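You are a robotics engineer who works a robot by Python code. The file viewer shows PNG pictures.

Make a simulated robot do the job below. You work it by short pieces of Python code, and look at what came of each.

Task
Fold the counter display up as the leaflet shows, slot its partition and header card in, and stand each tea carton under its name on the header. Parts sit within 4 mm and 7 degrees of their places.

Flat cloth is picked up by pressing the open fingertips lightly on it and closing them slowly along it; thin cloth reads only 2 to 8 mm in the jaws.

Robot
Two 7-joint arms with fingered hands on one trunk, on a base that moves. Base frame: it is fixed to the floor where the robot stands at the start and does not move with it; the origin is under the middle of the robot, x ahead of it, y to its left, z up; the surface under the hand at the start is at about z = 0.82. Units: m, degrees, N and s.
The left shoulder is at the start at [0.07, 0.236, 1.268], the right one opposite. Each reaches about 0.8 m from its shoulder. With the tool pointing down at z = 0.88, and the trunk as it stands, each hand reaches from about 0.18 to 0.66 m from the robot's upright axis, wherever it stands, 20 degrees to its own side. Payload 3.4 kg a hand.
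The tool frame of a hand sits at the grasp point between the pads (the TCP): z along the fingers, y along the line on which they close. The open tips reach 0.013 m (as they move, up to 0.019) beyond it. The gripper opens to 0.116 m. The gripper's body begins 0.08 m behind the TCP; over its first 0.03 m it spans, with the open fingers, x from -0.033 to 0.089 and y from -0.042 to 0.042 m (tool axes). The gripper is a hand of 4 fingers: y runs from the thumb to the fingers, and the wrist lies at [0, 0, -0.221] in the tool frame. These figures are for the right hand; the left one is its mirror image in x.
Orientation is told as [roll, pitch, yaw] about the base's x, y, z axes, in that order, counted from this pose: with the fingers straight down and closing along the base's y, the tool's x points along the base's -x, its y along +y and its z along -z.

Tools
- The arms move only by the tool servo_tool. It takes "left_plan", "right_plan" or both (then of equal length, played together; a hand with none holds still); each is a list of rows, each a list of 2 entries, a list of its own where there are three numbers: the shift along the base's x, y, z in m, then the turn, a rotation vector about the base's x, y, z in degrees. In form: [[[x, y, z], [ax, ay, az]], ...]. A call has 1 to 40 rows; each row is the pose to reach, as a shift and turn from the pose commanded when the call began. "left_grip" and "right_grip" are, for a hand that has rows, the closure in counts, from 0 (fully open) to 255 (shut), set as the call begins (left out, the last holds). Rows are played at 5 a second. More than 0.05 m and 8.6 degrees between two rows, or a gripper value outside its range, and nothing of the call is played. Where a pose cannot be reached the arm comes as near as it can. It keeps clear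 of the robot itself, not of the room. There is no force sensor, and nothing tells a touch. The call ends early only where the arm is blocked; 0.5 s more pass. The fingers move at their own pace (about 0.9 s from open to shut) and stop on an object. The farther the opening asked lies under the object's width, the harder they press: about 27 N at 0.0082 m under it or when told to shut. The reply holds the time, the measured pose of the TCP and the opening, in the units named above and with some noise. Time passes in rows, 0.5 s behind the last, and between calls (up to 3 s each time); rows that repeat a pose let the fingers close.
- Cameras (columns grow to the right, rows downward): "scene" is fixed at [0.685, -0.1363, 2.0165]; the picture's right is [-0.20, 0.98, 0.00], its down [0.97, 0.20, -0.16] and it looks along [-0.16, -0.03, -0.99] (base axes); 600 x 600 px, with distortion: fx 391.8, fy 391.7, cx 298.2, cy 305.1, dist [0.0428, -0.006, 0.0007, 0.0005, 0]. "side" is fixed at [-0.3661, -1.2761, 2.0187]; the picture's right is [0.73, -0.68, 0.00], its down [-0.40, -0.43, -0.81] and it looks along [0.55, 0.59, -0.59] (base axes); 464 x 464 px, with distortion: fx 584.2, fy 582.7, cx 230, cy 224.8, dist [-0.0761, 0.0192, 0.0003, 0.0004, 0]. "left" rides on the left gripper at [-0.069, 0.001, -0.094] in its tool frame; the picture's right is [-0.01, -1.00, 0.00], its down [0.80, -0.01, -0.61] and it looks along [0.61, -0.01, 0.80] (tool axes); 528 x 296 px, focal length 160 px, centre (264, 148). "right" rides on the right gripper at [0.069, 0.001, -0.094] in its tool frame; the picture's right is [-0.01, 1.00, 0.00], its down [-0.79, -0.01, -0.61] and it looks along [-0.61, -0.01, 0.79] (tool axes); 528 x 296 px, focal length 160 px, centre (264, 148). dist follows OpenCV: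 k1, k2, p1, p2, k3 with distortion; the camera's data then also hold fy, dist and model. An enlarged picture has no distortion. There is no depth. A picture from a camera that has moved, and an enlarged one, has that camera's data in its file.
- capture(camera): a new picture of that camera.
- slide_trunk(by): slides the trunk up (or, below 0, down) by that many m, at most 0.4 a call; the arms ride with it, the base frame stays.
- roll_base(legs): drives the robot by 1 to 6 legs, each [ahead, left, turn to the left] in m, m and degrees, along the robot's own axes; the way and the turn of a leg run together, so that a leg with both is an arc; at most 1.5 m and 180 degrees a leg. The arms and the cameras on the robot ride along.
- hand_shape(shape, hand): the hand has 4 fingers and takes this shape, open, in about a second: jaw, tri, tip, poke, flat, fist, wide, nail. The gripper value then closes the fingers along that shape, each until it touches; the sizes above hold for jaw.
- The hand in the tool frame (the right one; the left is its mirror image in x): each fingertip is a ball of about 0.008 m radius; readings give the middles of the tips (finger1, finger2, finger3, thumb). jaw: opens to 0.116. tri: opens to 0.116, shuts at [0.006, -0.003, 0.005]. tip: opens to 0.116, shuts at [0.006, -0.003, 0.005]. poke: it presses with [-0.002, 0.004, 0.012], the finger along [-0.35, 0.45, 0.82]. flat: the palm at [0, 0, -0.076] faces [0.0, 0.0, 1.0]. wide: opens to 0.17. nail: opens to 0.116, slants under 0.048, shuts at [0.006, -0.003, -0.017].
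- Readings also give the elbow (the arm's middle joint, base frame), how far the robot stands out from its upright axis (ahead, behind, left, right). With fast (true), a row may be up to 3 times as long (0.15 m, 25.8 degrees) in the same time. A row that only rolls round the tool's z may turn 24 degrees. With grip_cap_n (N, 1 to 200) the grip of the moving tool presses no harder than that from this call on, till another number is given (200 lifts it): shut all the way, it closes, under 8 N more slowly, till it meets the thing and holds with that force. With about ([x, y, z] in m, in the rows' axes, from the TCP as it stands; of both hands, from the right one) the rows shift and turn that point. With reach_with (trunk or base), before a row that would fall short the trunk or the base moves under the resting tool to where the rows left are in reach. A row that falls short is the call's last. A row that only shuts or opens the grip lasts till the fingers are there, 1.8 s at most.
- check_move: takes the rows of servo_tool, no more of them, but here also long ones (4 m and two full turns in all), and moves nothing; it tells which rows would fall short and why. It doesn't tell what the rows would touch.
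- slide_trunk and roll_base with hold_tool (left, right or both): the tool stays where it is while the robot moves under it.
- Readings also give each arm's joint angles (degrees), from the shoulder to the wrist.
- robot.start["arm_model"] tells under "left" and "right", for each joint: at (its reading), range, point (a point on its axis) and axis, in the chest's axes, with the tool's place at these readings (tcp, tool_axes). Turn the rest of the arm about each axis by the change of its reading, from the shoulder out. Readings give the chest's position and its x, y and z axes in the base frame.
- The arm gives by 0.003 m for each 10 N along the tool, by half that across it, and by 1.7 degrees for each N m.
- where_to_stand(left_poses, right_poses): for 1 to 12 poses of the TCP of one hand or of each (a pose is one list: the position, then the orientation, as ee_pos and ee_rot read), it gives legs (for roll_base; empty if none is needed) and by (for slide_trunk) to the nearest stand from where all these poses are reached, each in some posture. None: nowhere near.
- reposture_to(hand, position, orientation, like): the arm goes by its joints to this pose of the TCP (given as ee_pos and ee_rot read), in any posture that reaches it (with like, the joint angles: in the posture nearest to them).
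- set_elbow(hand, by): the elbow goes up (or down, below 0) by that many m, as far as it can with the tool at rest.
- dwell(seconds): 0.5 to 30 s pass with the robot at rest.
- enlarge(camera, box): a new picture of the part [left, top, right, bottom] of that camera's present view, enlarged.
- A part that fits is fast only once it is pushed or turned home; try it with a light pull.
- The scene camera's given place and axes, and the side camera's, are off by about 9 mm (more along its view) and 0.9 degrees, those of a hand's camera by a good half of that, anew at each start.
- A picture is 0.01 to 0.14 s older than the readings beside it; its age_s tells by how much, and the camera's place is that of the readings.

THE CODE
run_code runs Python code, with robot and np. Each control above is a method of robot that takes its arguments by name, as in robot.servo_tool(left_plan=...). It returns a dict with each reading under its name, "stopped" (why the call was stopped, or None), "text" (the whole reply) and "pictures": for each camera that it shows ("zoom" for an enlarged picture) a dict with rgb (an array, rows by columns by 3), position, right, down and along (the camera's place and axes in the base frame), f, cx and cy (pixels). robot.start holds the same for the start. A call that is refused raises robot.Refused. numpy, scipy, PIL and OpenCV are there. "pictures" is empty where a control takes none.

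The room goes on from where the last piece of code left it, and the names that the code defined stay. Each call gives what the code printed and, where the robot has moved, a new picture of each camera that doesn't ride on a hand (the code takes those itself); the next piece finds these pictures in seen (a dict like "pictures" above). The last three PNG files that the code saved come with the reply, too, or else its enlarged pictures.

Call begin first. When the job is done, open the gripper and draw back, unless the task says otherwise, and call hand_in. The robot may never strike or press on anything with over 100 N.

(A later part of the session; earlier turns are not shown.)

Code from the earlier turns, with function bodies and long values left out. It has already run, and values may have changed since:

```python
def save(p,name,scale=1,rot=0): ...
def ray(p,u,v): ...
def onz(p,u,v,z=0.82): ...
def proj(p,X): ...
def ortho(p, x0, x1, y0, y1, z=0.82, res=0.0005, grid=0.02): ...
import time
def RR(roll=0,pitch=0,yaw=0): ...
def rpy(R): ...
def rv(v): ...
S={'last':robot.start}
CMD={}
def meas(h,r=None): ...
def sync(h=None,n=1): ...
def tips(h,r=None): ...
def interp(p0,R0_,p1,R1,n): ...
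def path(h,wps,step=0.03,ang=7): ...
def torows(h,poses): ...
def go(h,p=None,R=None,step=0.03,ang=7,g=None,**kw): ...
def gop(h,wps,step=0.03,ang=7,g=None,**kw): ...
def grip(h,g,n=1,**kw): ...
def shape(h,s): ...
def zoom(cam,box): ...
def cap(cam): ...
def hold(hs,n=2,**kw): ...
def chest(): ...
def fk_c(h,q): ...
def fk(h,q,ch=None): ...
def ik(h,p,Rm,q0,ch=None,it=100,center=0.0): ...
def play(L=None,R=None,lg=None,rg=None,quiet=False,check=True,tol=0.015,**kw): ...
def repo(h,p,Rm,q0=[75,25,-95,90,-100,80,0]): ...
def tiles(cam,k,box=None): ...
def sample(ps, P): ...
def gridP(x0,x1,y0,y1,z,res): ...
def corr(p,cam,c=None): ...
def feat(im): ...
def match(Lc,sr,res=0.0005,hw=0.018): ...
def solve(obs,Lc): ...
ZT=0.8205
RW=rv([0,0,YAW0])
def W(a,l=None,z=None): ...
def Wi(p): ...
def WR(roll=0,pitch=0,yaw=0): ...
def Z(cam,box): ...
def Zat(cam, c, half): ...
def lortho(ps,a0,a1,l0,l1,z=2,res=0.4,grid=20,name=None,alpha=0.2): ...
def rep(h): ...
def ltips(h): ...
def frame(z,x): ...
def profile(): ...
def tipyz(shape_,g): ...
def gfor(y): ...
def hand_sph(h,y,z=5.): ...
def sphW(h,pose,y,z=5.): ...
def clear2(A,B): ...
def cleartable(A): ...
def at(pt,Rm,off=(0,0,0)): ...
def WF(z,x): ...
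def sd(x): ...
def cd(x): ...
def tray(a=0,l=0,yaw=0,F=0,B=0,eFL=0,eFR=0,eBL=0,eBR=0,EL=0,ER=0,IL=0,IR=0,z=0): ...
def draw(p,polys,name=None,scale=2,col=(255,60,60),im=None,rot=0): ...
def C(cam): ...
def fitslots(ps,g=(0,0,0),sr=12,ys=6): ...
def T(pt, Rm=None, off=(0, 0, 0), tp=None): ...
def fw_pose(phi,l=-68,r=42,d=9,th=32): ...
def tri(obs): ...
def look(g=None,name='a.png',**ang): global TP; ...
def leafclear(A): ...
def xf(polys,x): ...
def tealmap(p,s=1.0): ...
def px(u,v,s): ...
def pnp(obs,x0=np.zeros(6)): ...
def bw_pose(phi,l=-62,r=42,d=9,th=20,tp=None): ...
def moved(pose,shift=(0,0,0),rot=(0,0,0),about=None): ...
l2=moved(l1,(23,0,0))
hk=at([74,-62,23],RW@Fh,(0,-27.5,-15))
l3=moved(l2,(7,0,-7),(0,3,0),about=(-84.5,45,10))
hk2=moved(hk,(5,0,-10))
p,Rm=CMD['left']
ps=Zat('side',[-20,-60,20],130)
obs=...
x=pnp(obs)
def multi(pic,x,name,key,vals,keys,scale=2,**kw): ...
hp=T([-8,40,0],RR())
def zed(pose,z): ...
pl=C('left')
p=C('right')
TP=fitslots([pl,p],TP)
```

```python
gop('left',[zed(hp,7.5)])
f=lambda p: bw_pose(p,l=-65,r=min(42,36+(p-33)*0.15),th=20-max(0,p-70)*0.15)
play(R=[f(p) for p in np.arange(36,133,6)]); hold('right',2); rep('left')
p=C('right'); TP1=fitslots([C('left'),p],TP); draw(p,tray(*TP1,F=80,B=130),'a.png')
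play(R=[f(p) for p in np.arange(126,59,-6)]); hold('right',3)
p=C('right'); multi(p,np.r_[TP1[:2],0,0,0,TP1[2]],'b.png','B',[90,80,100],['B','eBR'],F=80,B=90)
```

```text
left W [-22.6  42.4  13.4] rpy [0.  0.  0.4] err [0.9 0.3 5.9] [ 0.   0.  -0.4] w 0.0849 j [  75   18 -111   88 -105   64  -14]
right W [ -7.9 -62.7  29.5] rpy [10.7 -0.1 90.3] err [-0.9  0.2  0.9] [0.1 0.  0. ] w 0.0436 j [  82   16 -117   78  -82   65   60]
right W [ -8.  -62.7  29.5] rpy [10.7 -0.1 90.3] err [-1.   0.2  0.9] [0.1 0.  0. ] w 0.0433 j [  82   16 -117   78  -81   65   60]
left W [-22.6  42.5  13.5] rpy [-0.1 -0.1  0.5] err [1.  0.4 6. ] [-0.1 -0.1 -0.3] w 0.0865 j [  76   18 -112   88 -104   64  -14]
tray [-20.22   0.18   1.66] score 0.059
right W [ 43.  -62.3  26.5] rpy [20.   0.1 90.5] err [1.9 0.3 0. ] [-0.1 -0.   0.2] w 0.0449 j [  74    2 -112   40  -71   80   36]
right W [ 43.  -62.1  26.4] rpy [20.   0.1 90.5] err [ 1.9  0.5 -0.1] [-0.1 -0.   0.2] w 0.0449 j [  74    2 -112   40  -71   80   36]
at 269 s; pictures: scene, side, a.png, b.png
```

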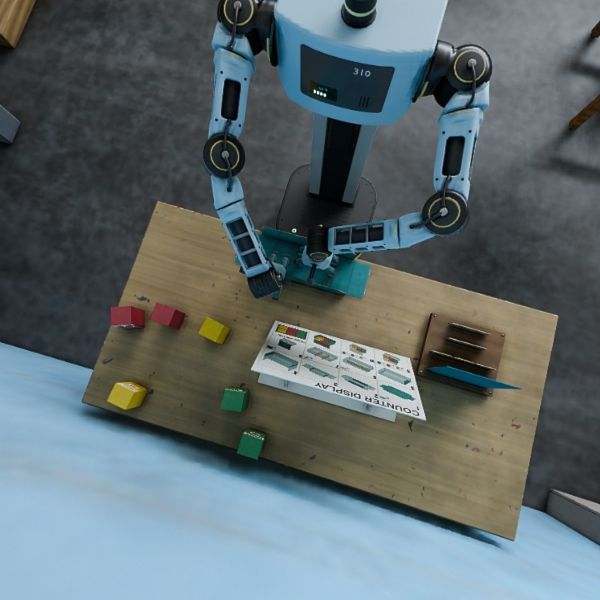

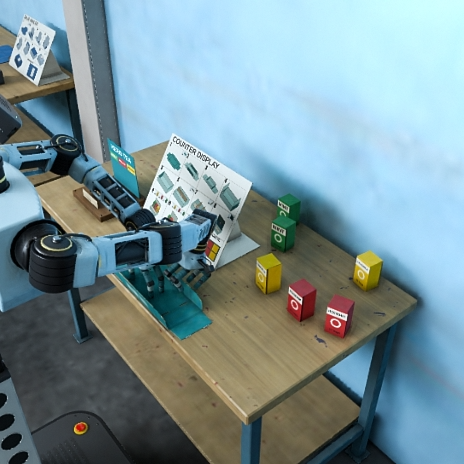

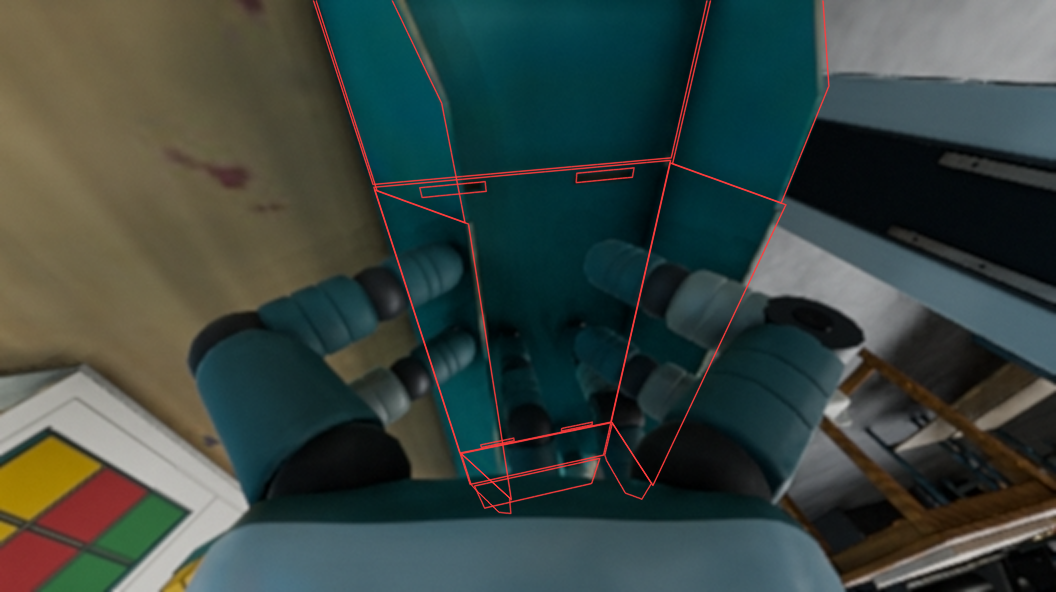

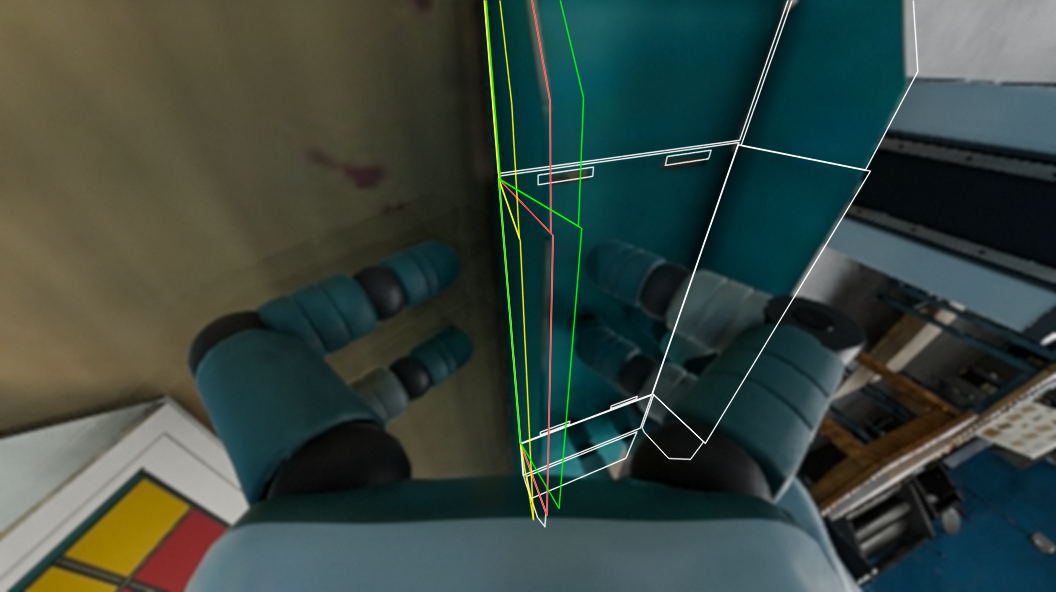

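```python
p,Rm=CMD['right']; gop('right',[(p+RW@[-0.012,0,0.003],Rm),(p+RW@[-0.015,0,0.06],Rm)],step=0.012)
gop('left',[zed(hp,100)],step=0.015)
def park(lz=150,rz=150):
    play(L=path('left',[(W(20,260,lz),WR(0,0,90))]),R=path('right',[(W(10,-290,rz),WR(0,0,90))]),quiet=True); hold(['left','right'],1,quiet=True)
park()
p=look(F=80,B=90)
S['t']=time.time()
```

```text
right W [ 25.2 -61.9  86.1] rpy [20.   0.  90.4] err [-0.9  0.7 -0.4] [ 0.  -0.   0.1] w 0.0449 j [  83   11 -110   61  -70   81   46]
left W [-23.6  41.9 100.7] rpy [-0.1 -0.1  0.8] err [-0.  -0.2  0.7] [-0.1 -0.1 -0. ] w 0.0873 j [  85   23 -107   99  -98   72  -11]
tray [-15.97   1.08   0.34] score 0.406
at 276 s; pictures: scene, side, a.png
```

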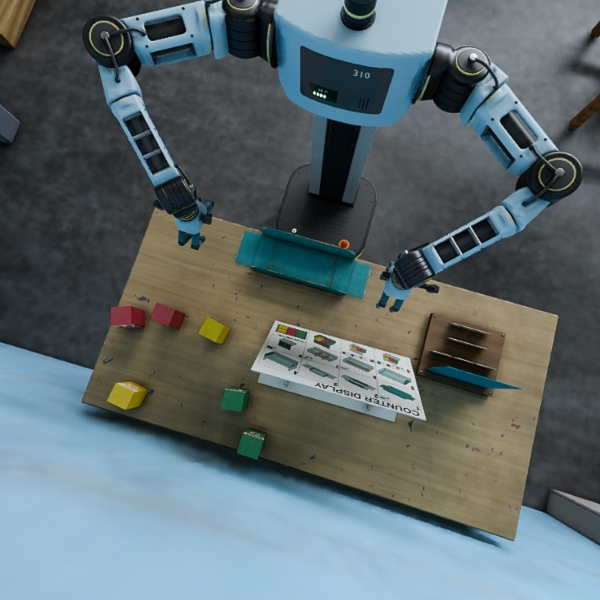

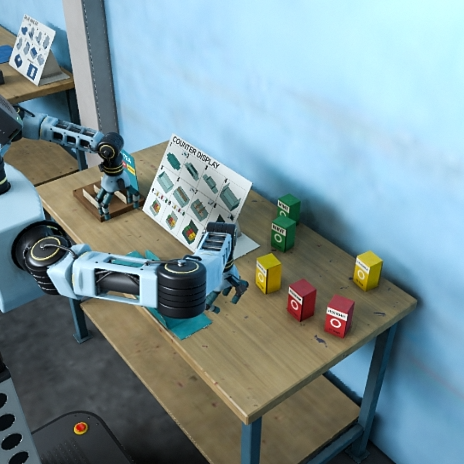

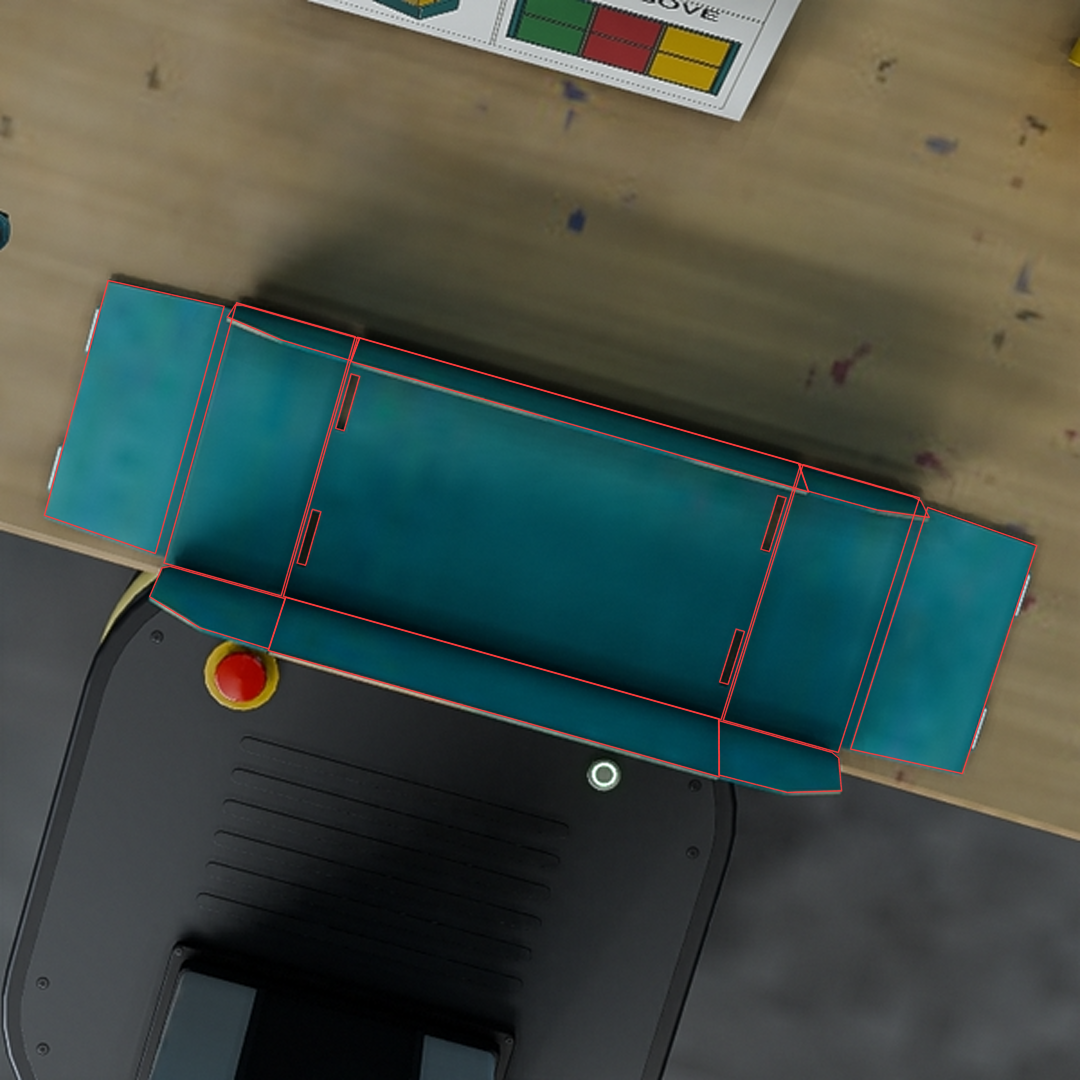

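```python
shape('right','wide')
for g in [0,40,80,120,160,200,230,255]:
    r=grip('right',g,n=3,quiet=True); t=np.array(r['right_fingertips']); print(g,r['right_grip_width'],abs(t[:,1]).mean().round(4),t[:,2].mean().round(4),abs(t[:,0]).mean().round(4))
shape('right','nail'); grip('right',160,n=3,quiet=True)
S['last']=robot.dwell(seconds=15)
p=look(F=80,B=90)
```

```text
0 0.1703 0.0947 -0.0133 0.0191
40 0.1448 0.0795 -0.004 0.0189
80 0.1158 0.0662 0.0048 0.0185
120 0.0891 0.0528 0.0047 0.0188
160 0.062 0.039 0.0045 0.0187
200 0.0363 0.0257 0.0048 0.019
230 0.0164 0.0149 0.0041 0.0189
255 0.0001 0.0045 0.0042 0.0186
tray [-15.86   1.15   0.29] score 0.401
at 306 s; pictures: scene, side, a.png
```

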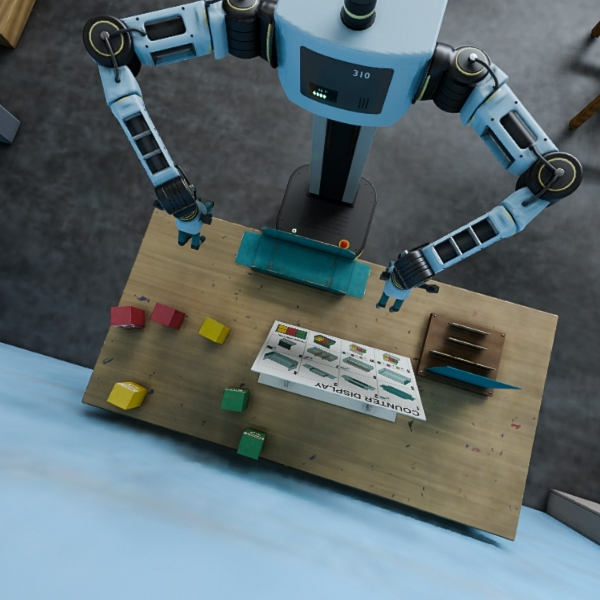

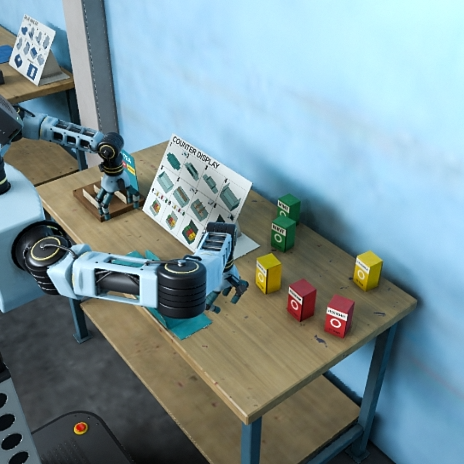

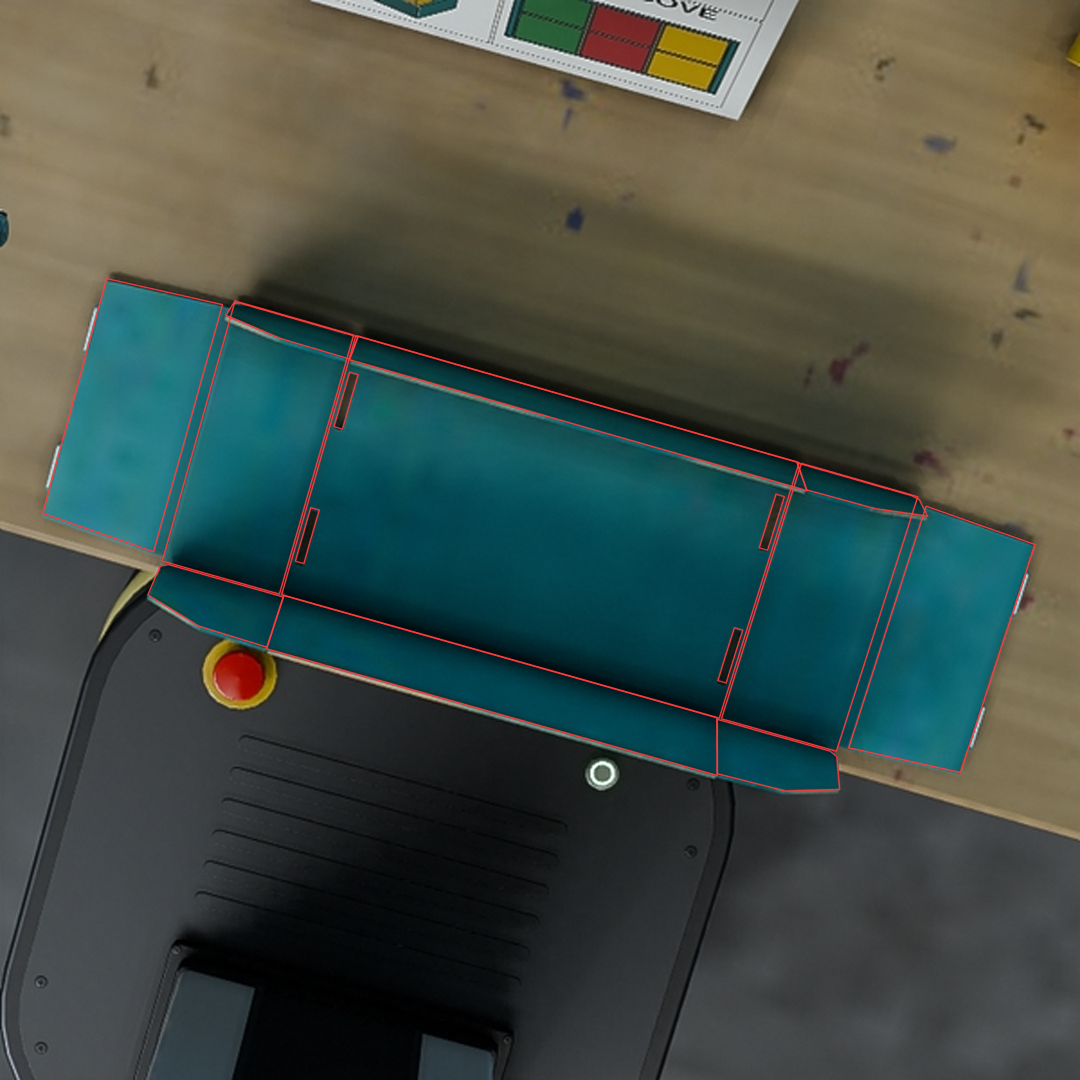

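```python
hp=T([10,40,0],RR())
gop('left',[zed(hp,100)]); gop('left',[zed(hp,20)],step=0.015); gop('left',[zed(hp,8)],step=0.003)
f=lambda p: fw_pose(p,l=-66,th=20-max(0,p-90)*0.2)
Ls=sphW('left',meas('left'),51.5); print([round(clear2(sphW('right',f(p),27.5,-15),Ls),1) for p in (66,90,110,135)])
gop('right',[moved(f(68),(0,-60,70)),moved(f(68),(0,0,60))]); gop('right',[f(68)],step=0.012)
play(R=[f(p) for p in np.arange(72,137,5.3)]); hold('right',2)
p=C('right'); draw(p,tray(*TP,F=135,B=90),'a.png')
play(R=[f(p) for p in np.arange(130,79,-5)]); hold('right',2)
p=C('right'); multi(p,np.r_[TP[:2],0,0,0,TP[2]],'b.png','F',[90,80,100],['F','eFR'],F=90,B=90)
gop('right',[moved(CMD['right'],(0,0,60))],step=0.012)
```

```text
left W [-5.1 41.4 99.8] rpy [0.2 0.1 0.3] err [ 1.   0.2 -0.2] [0.2 0.1 0. ] w 0.0874 j [  85   22 -106   95  -97   72  -16]
left W [-4.9 41.4 19.2] rpy [0.2 0.2 0.3] err [ 1.2  0.2 -0.8] [0.2 0.2 0. ] w 0.0874 j [  76   17 -110   85 -102   65  -18]
left W [-5.7 40.  13.1] rpy [-0.   0.1  0.4] err [ 0.3 -1.2  5.1] [-0.   0.1  0.1] w 0.0866 j [  75   17 -111   84 -102   64  -18]
[np.float64(18.0), np.float64(13.3), np.float64(12.9), np.float64(11.6)]
right W [-69.4 -64.3  89.9] rpy [-20.    0.2  90.1] err [-1.2  0.8 -2. ] [-0.2 -0.  -0.2] w 0.0438 j [  84   28 -117  124 -132   74  108]
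right W [-68.4 -64.   32.4] rpy [-20.    0.1  90.2] err [-0.2  1.1  0.5] [-0.1 -0.  -0.1] w 0.0438 j [  77   26 -120  115 -140   70  108]
right W [-23.6 -65.   28.8] rpy [-10.8  -0.1  90.2] err [-2.1 -0.1  1.5] [ 0.1  0.1 -0.1] w 0.0431 j [  79   24 -116  101 -120   62   90]
right W [-23.2 -65.   28.8] rpy [-10.8  -0.1  90.2] err [-1.7 -0.1  1.5] [ 0.1  0.1 -0.1] w 0.0428 j [  79   24 -116  101 -120   62   90]
right W [-59.5 -65.1  36.8] rpy [-19.8  -0.1  90.3] err [ 0.7 -0.   0.7] [0.1 0.2 0. ] w 0.0426 j [  79   26 -120  115 -138   68  107]
right W [-59.6 -65.2  36.8] rpy [-19.8  -0.1  90.3] err [ 0.6 -0.2  0.7] [0.1 0.2 0. ] w 0.0426 j [  79   26 -120  115 -138   68  107]
right W [-61.  -65.   96.2] rpy [-19.8  -0.1  90.3] err [-0.7  0.1  0.1] [0.1 0.2 0. ] w 0.0426 j [  85   29 -116  123 -130   73  106]
at 326 s; pictures: scene, side, a.png, b.png
```

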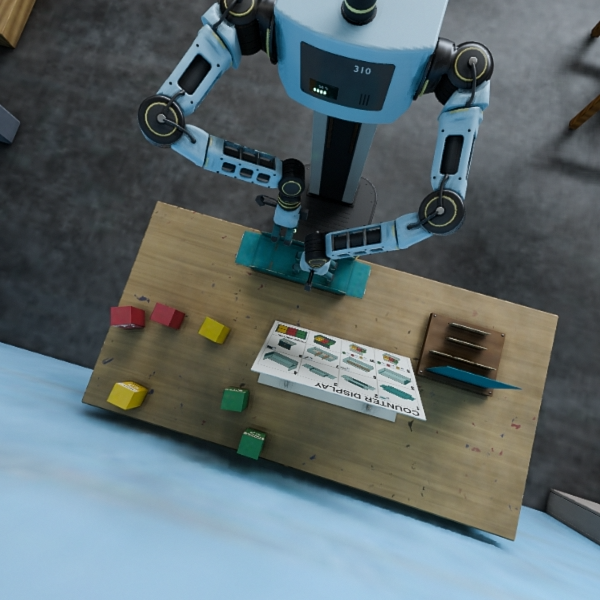

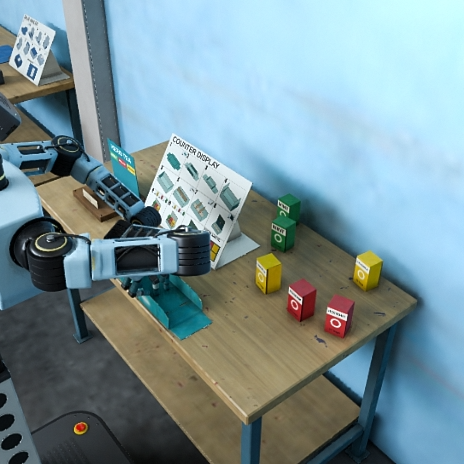

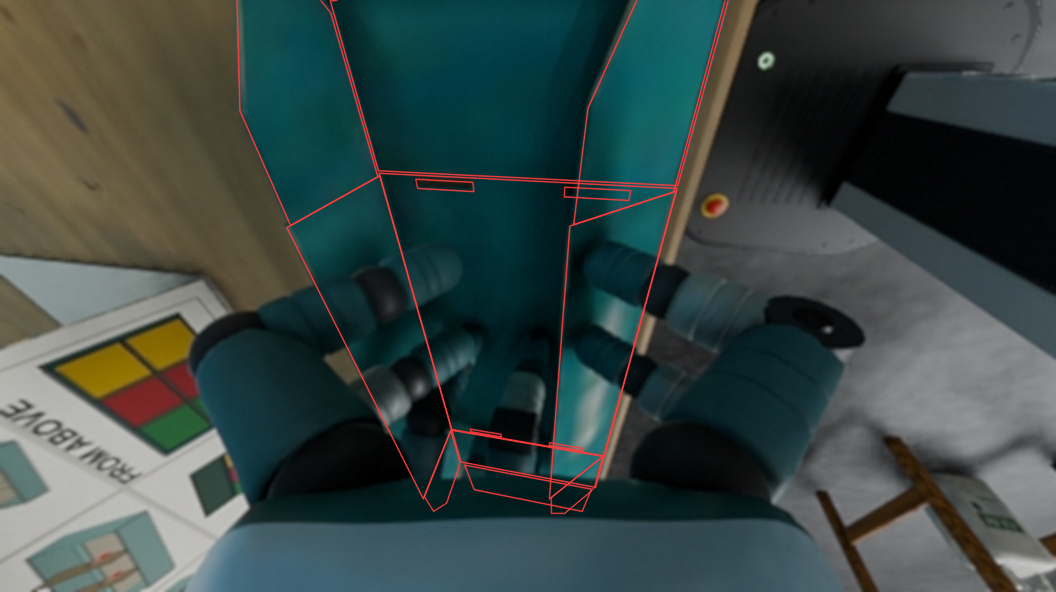

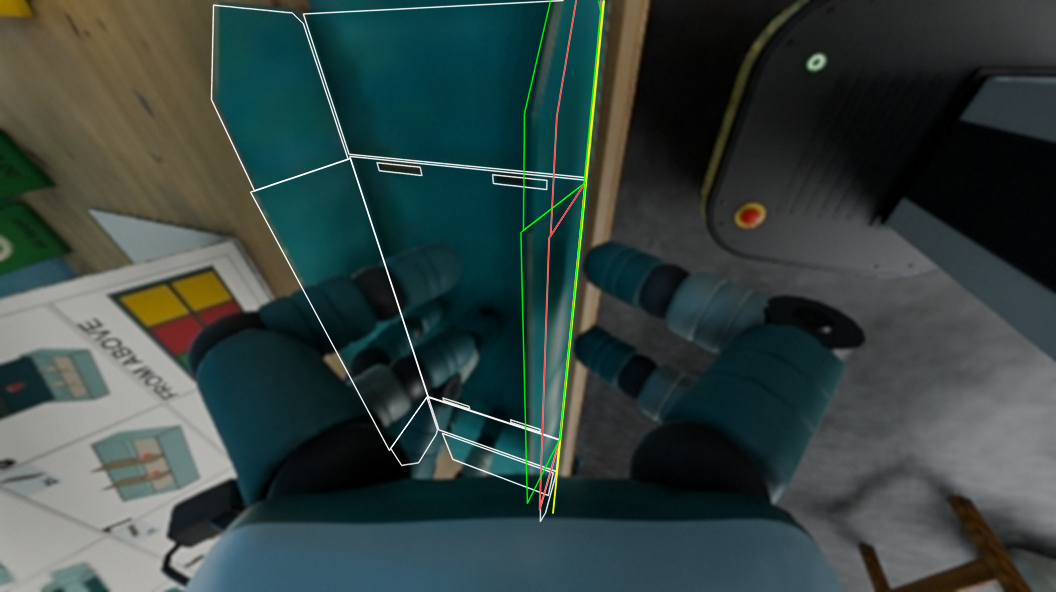

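```python
def polydist(P_,c):
    # distance of points c to planar convex polygon P_, and closest points
    n=np.cross(P_[1]-P_[0],P_[2]-P_[1]); n/=np.linalg.norm(n)
    d=(c-P_[0])@n; q=c-d[:,None]*n; inside=np.ones(len(c),bool); best=np.full(len(c),1e9); bq=q.copy()
    for i in range(len(P_)):
        a,b=P_[i],P_[(i+1)%len(P_)]; inside&=(np.cross(b-a,q-a)@n>=0)
        t=np.clip((c-a)@(b-a)/((b-a)@(b-a)),0,1); e=a+t[:,None]*(b-a); dd=np.linalg.norm(c-e,axis=1); m=dd<best; best[m]=dd[m]; bq[m]=e[m]
    best[inside]=abs(d[inside]); bq[inside]=q[inside]; return best,bq
def gap(A,P_):
    d,q=polydist(P_,A[0]); d=d-A[1]-0.9; i=d.argmin(); return d[i],q[i]
def pushang(A,key,a0,amax=200,**kw):
    a=a0; q=None
    while a<amax:
        d,q_=gap(A,tray(*TP,**{**kw,key:a})[key])
        if d>=0: break
        q=q_; a+=0.5
    return a,q
def wideg(y): return int(np.interp(-y,[-94.7,-79.5,-66.2,-52.8,-39,-25.7,-14.9],[0,40,80,120,160,200,230]))
def widez(y): return float(np.interp(y,[66.2,79.5,94.7],[5,-4,-13.3]))
def ear_pose(side,y,l,z,tilt):
    # side -1: right hand and right ears; inner fingertip pair at (+-y, side*l, z)
    Fm=frame([0,-side*sd(tilt),-cd(tilt)],[0,-1,0])
    return T([0,side*l,z],Fm,(side*19,0,widez(y)))
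EP=[(78,134,28,0),(66,136,28,0),(54,138,28,5),(45,136,30,10),(37,131,32,15),(30,124,33,20),(25,116,34,24),(22,106,35,28),(22,96,35,28),(22,88,35,28),(23,83,35,28),(23,79,35,28)]
a=0
for y,l,z,t in EP:
    ps_=ear_pose(-1,y,l,z,t); A=sphW('right',ps_,y,widez(y)); a,q=pushang(A,'eBR',a,F=90,B=90)
    print(y,l,a,None if q is None else (q-[TP[0],TP[1],0]).round(0),'table',cleartable(A).round(0),'hands',clear2(A,Ls).round(0),'wall',gap(A,tray(*TP,F=90,B=90)['B'])[0].round(0))
print(robot.check_move(right_plan=torows('right',[ear_pose(-1,*e) for e in EP]))['text'])
```

```text
78 134 0 None table 20.0 hands 91.0 wall 27.0
66 136 12.0 [  53. -133.   46.] table 20.0 hands 91.0 wall 28.0
54 138 21.0 [  46. -135.   28.] table 17.0 hands 105.0 wall 31.0
45 136 34.0 [  38. -131.   30.] table 15.0 hands 105.0 wall 32.0
37 131 47.5 [  32. -124.   32.] table 14.0 hands 99.0 wall 31.0
30 124 62.0 [  26. -116.   33.] table 12.0 hands 92.0 wall 29.0
25 116 76.0 [  23. -107.   34.] table 11.0 hands 84.0 wall 26.0
22 106 91.5 [ 23. -97.  35.] table 9.0 hands 74.0 wall 21.0
22 96 107.0 [ 25. -88.  35.] table 9.0 hands 64.0 wall 16.0
22 88 118.5 [ 27. -80.  35.] table 9.0 hands 57.0 wall 13.0
23 83 125.5 [ 28. -76.  35.] table 9.0 hands 52.0 wall 13.0
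23 79 131.5 [ 37. -78.  47.] table 9.0 hands 48.0 wall 13.0
every row is in reach
right fingertips at the last pose, as now bent (base frame): [[0.329, -0.312, 0.855], [0.332, -0.279, 0.873], [0.386, -0.283, 0.872], [0.383, -0.317, 0.855]]
at 326 s; pictures: scene, side
```

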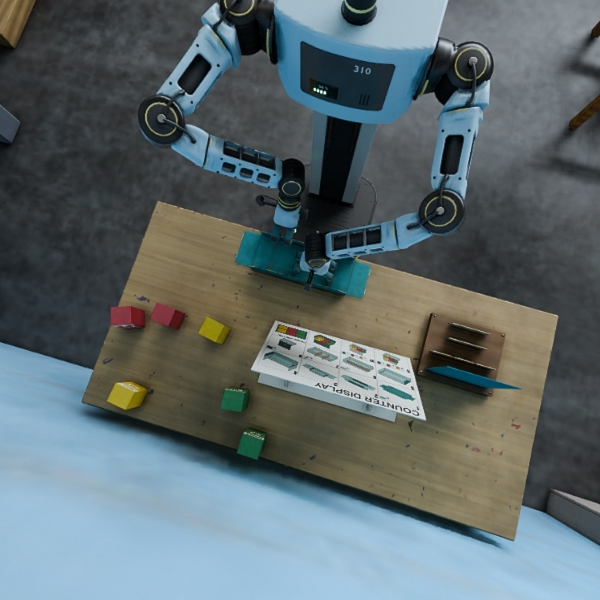

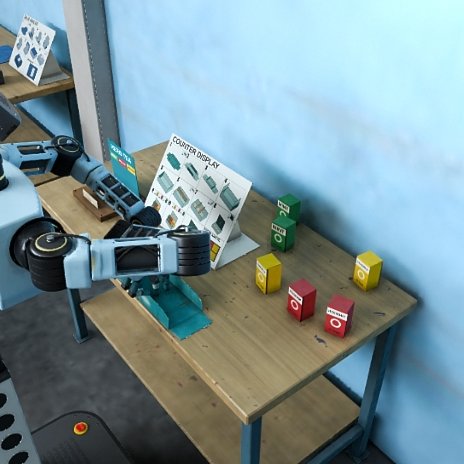

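```python
e0=ear_pose(-1,*EP[0])
gop('right',[moved(e0,(0,0,80))]); shape('right','wide'); grip('right',wideg(78),n=3,quiet=True)
gop('right',[e0],step=0.015); hold('right',1)
for e in EP[1:8]:
    gop('right',[ear_pose(-1,*e)],step=0.006,ang=3,g=wideg(e[0]),quiet=True)
hold('right',1); print(ltips('right'))
draw(C('right'),tray(*TP,F=92,B=90,eFR=90,eBR=90),'a.png')
draw(Zat('side',[-16,-100,20],100),tray(*TP,F=92,B=90,eFR=90,eBR=90),'b.png');
```

```text
right W [ -16.  -154.   103.7] rpy [ 0.1 -0.3 90.4] err [-1.  -2.2 -1.3] [0.3 0.1 0.1] w 0.0426 j [  89   43 -112  108  -98   68   67]
right W [ -14.9 -150.6   23. ] rpy [ 0.2 -0.1 90.4] err [ 0.2  1.3 -2. ] [0.1 0.2 0.1] w 0.1405 j [  81   37 -117   98 -104   60   67]
right W [ -15.  -150.6   23.1] rpy [ 0.1 -0.2 90.4] err [ 0.1  1.3 -1.9] [0.2 0.1 0.1] w 0.1405 j [  81   37 -117   98 -104   60   67]
right W [ -15.2 -122.4   30.7] rpy [ -0.2 -28.1  90.2] err [0.  1.6 0.2] [ 0.1 -0.2 -0.2] w 0.0303 j [  71   50 -108   98  -85   39   40]
[[ -38.6 -137.7   18.1]
 [ -39.3 -103.7   35.4]
 [   7.3 -102.5   34.9]
 [   7.7 -136.9   17.5]]
at 343 s; pictures: scene, side, a.png, b.png
```

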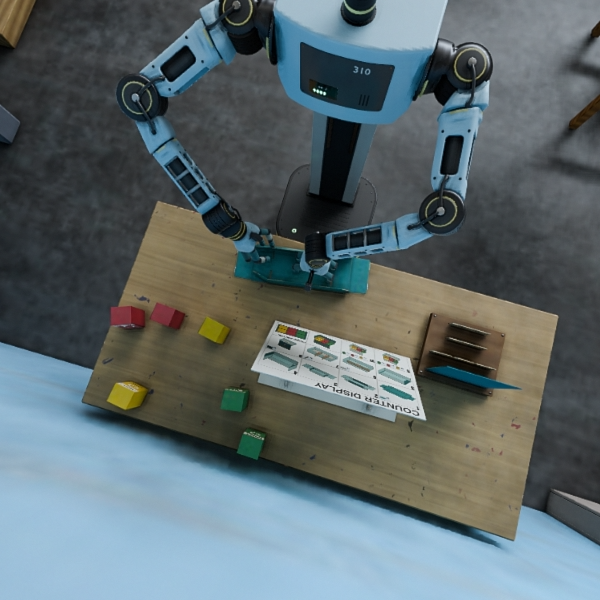

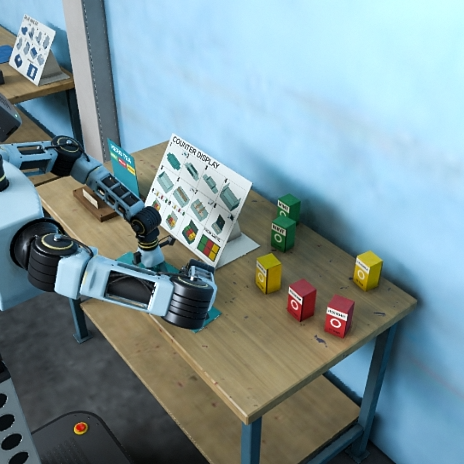

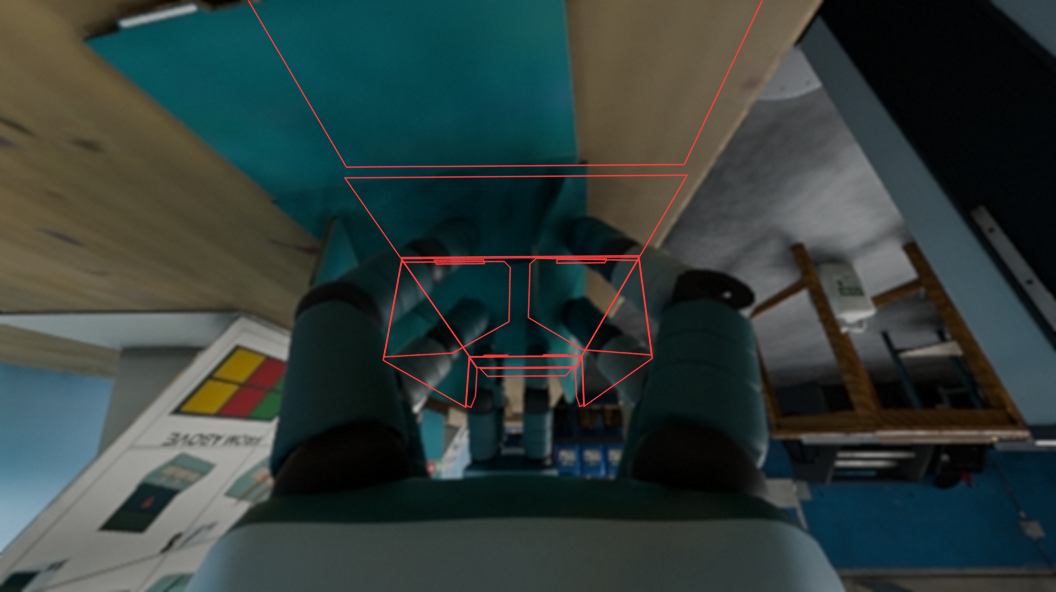

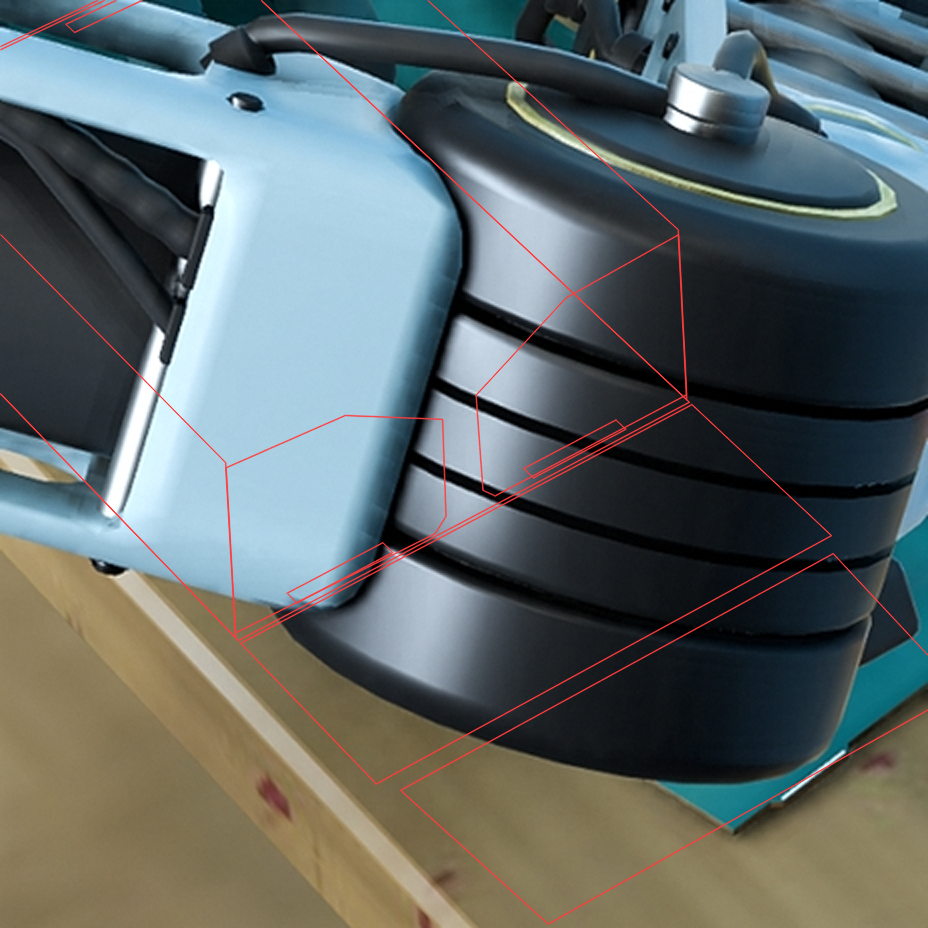

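```python
p=Zat('scene',[0,-110,20],130); save(p,'a.png',1.8,180)
save(C('left'),'b.png',2); save(Z('right',[132,40,396,220]),'c.png',2); rep('left'); rep('right')
```

```text
left W [-5.3 40.1 14. ] rpy [0.  0.1 0.5] err [ 0.7 -1.1  6. ] [-0.   0.1  0.2] w 0.0862 j [  75   17 -111   83 -103   64  -18]
right W [ -15.2 -122.4   30.7] rpy [ -0.2 -28.1  90.2] err [0.  1.6 0.2] [ 0.1 -0.2 -0.2] w 0.0303 j [  71   50 -108   98  -85   39   40]
at 343 s; pictures: a.png, b.png, c.png
```

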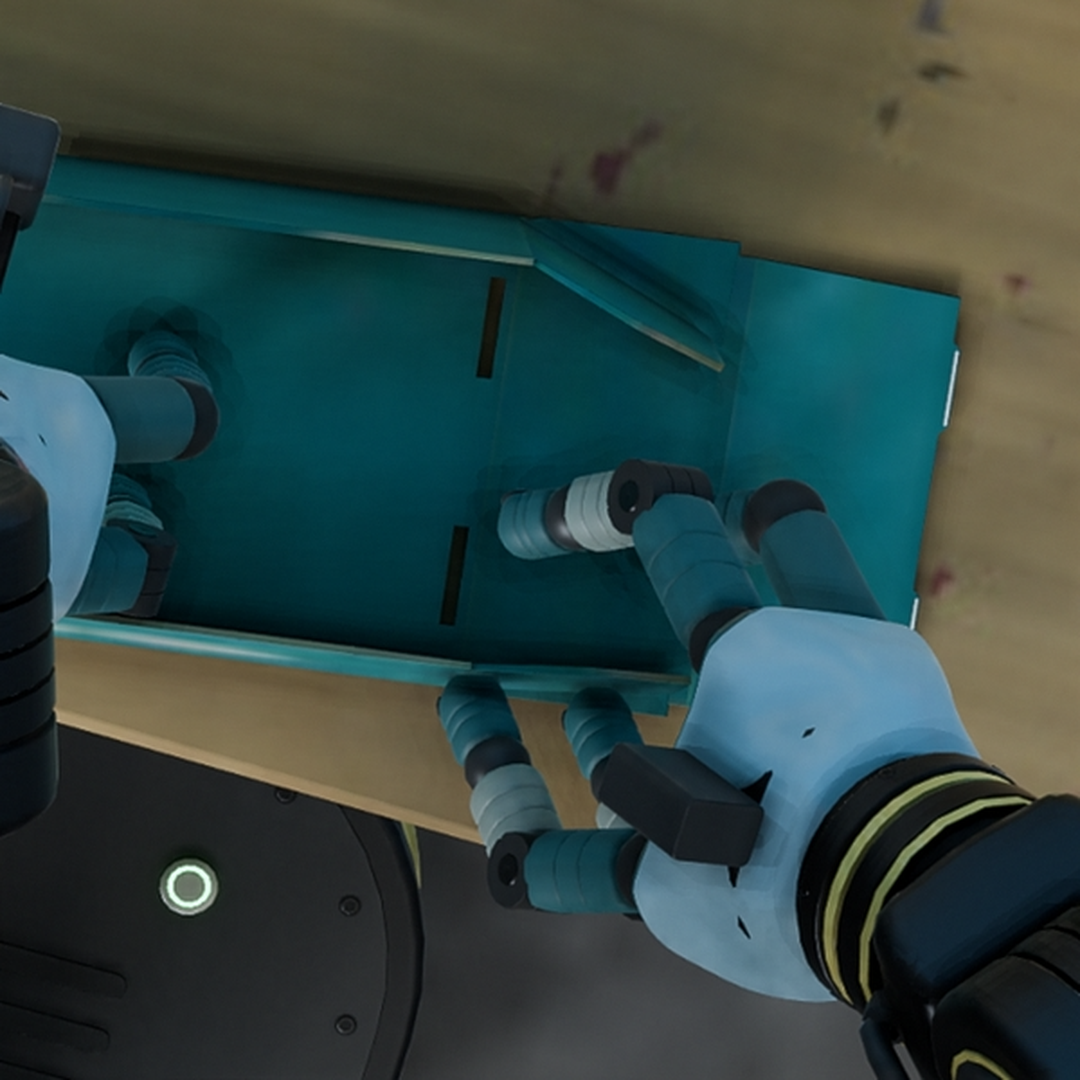

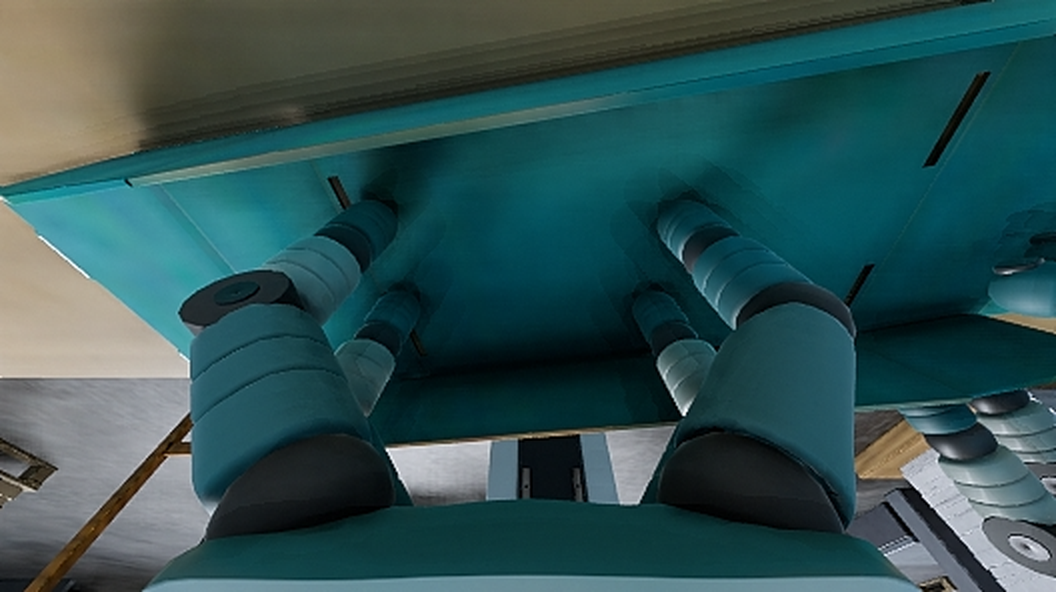

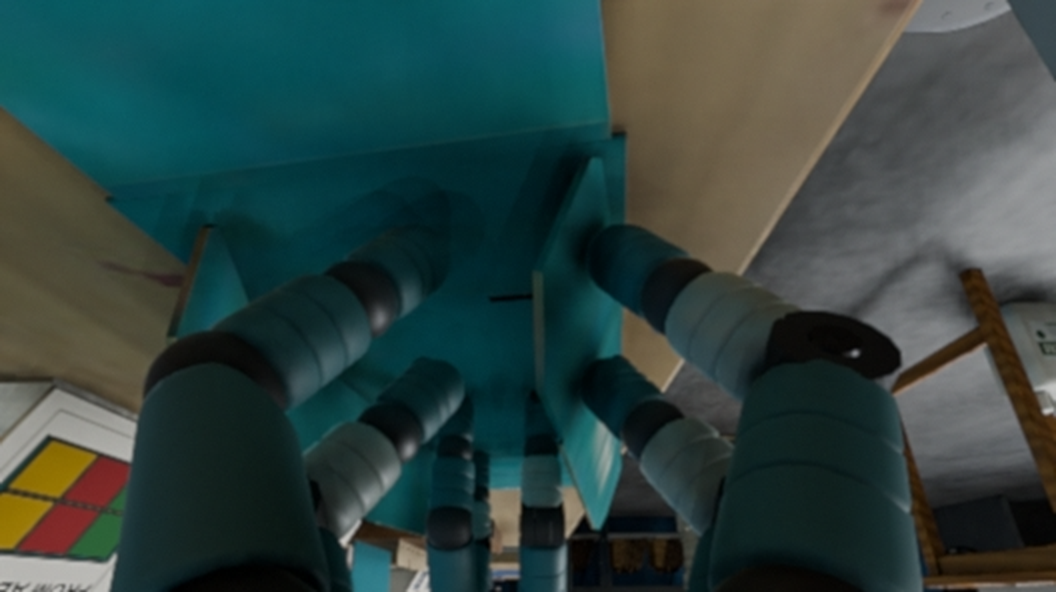

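```python
gop('right',[moved(CMD['right'],(-10,0,0))],step=0.004,g=wideg(32)); hold('right',1,quiet=True)
gop('right',[moved(CMD['right'],(-3,-10,70))],step=0.012)
gop('left',[zed(CMD['left'],100)],step=0.012)
park()
p=look(g=(-5,5,11),F=95,B=90,eBR=30)
```

```text
right W [ -24.  -125.    30.3] rpy [ -0.3 -28.1  90.2] err [ 1.2 -1.1 -0.2] [ 0.1 -0.3 -0.2] w 0.0489 j [  72   51 -110  100  -86   38   42]
right W [ -27.9 -133.6  100.6] rpy [  0.1 -28.   90.5] err [0.3 0.4 0.1] [-0.   0.1  0.3] w 0.0489 j [  79   58 -106  110  -84   46   44]
left W [ -5.3  41.  100.6] rpy [ 0.2 -0.   0.3] err [ 0.7 -0.2  0.6] [0.2 0.  0. ] w 0.0871 j [  84   22 -106   94  -98   72  -16]
tray [-2.6   3.2   8.97] score 0.391
at 354 s; pictures: scene, side, a.png
```

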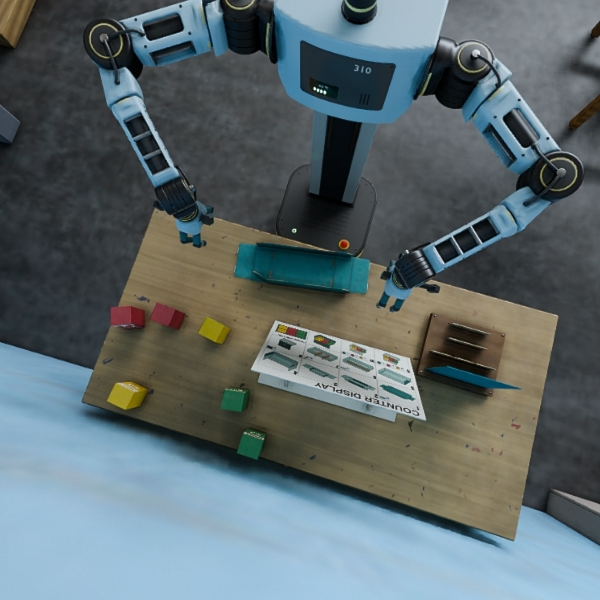

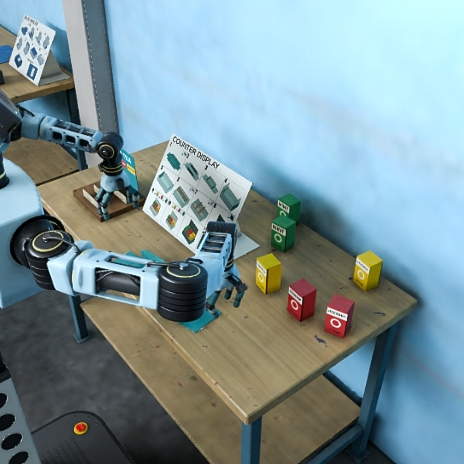

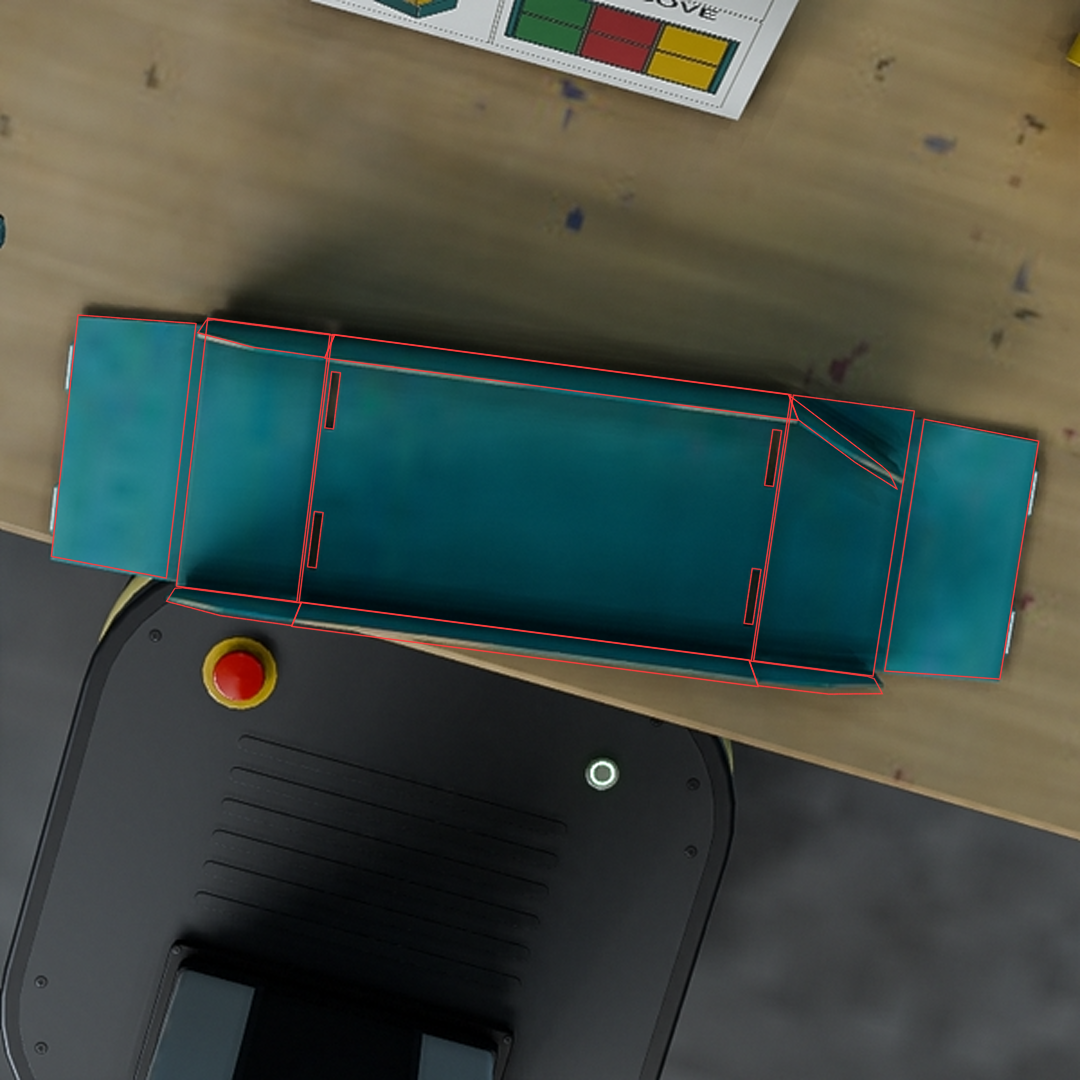

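```python
hp=T([0,-22,0],RR(0,0,90))
for y in [26,30,32,34,36,38,40]:
    A=sphW('left',zed(hp,14),y); print(y,gfor(y),[round(gap(A,tray(*TP,F=f_,B=f_)['F'])[0],1) for f_ in(99,90,87,84)])
shape('left','jaw')
gop('left',[zed(hp,110)],g=215); gop('left',[zed(hp,17)],step=0.015); hold('left',1,quiet=True)
grip('left',180,n=2,quiet=True); grip('left',150,n=2,quiet=True); grip('left',gfor(36),n=2)
gop('left',[zed(hp,10)],step=0.003); print(S['last']['left_fingertips'])
p=look(F=88,B=88,eBR=26); draw(C('left'),tray(*TP,F=88,B=88,eBR=26),'b.png');
```

```text
26 176 [np.float64(-7.7), np.float64(-0.0), np.float64(2.6), np.float64(5.3)]
30 158 [np.float64(-8.3), np.float64(-1.6), np.float64(1.0), np.float64(3.7)]
32 149 [np.float64(-8.1), np.float64(-2.3), np.float64(0.3), np.float64(3.0)]
34 141 [np.float64(-7.7), np.float64(-2.8), np.float64(-0.3), np.float64(2.3)]
36 132 [np.float64(-8.6), np.float64(-3.3), np.float64(-0.8), np.float64(1.8)]
38 123 [np.float64(-9.4), np.float64(-3.6), np.float64(-1.2), np.float64(1.4)]
40 114 [np.float64(-9.0), np.float64(-3.8), np.float64(-1.5), np.float64(1.0)]
left W [  1.6 -18.6 109.1] rpy [ 0.1  0.3 98.8] err [ 0.8 -0.1 -0.9] [-0.3  0.1 -0.2] w 0.0172 j [  80   11 -101   84  -99   76   84]
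left W [  2.2 -17.3  16.6] rpy [ 0.2  0.2 98.8] err [ 1.4  1.3 -0.4] [-0.2  0.2 -0.2] w 0.0172 j [  71    6 -106   72 -104   68   80]
left W [  2.2 -17.3  16.5] rpy [ 0.1  0.3 98.8] err [ 1.4  1.3 -0.5] [-0.3  0.1 -0.2] w 0.0548 j [  71    6 -106   72 -104   68   80]
left W [  1.4 -18.8  14. ] rpy [ 0.1  0.  98.9] err [ 0.6 -0.3  4. ] [-0.   0.1 -0.1] w 0.0556 j [  70    6 -106   71 -104   67   79]
[[-0.019, 0.0351, 0.0038], [0.0196, 0.036, 0.0048], [0.0197, -0.0353, 0.0039], [-0.0184, -0.0361, 0.0033]]
tray [-3.6   2.88  8.62] score 0.364
at 364 s; pictures: scene, side, a.png, b.png
```

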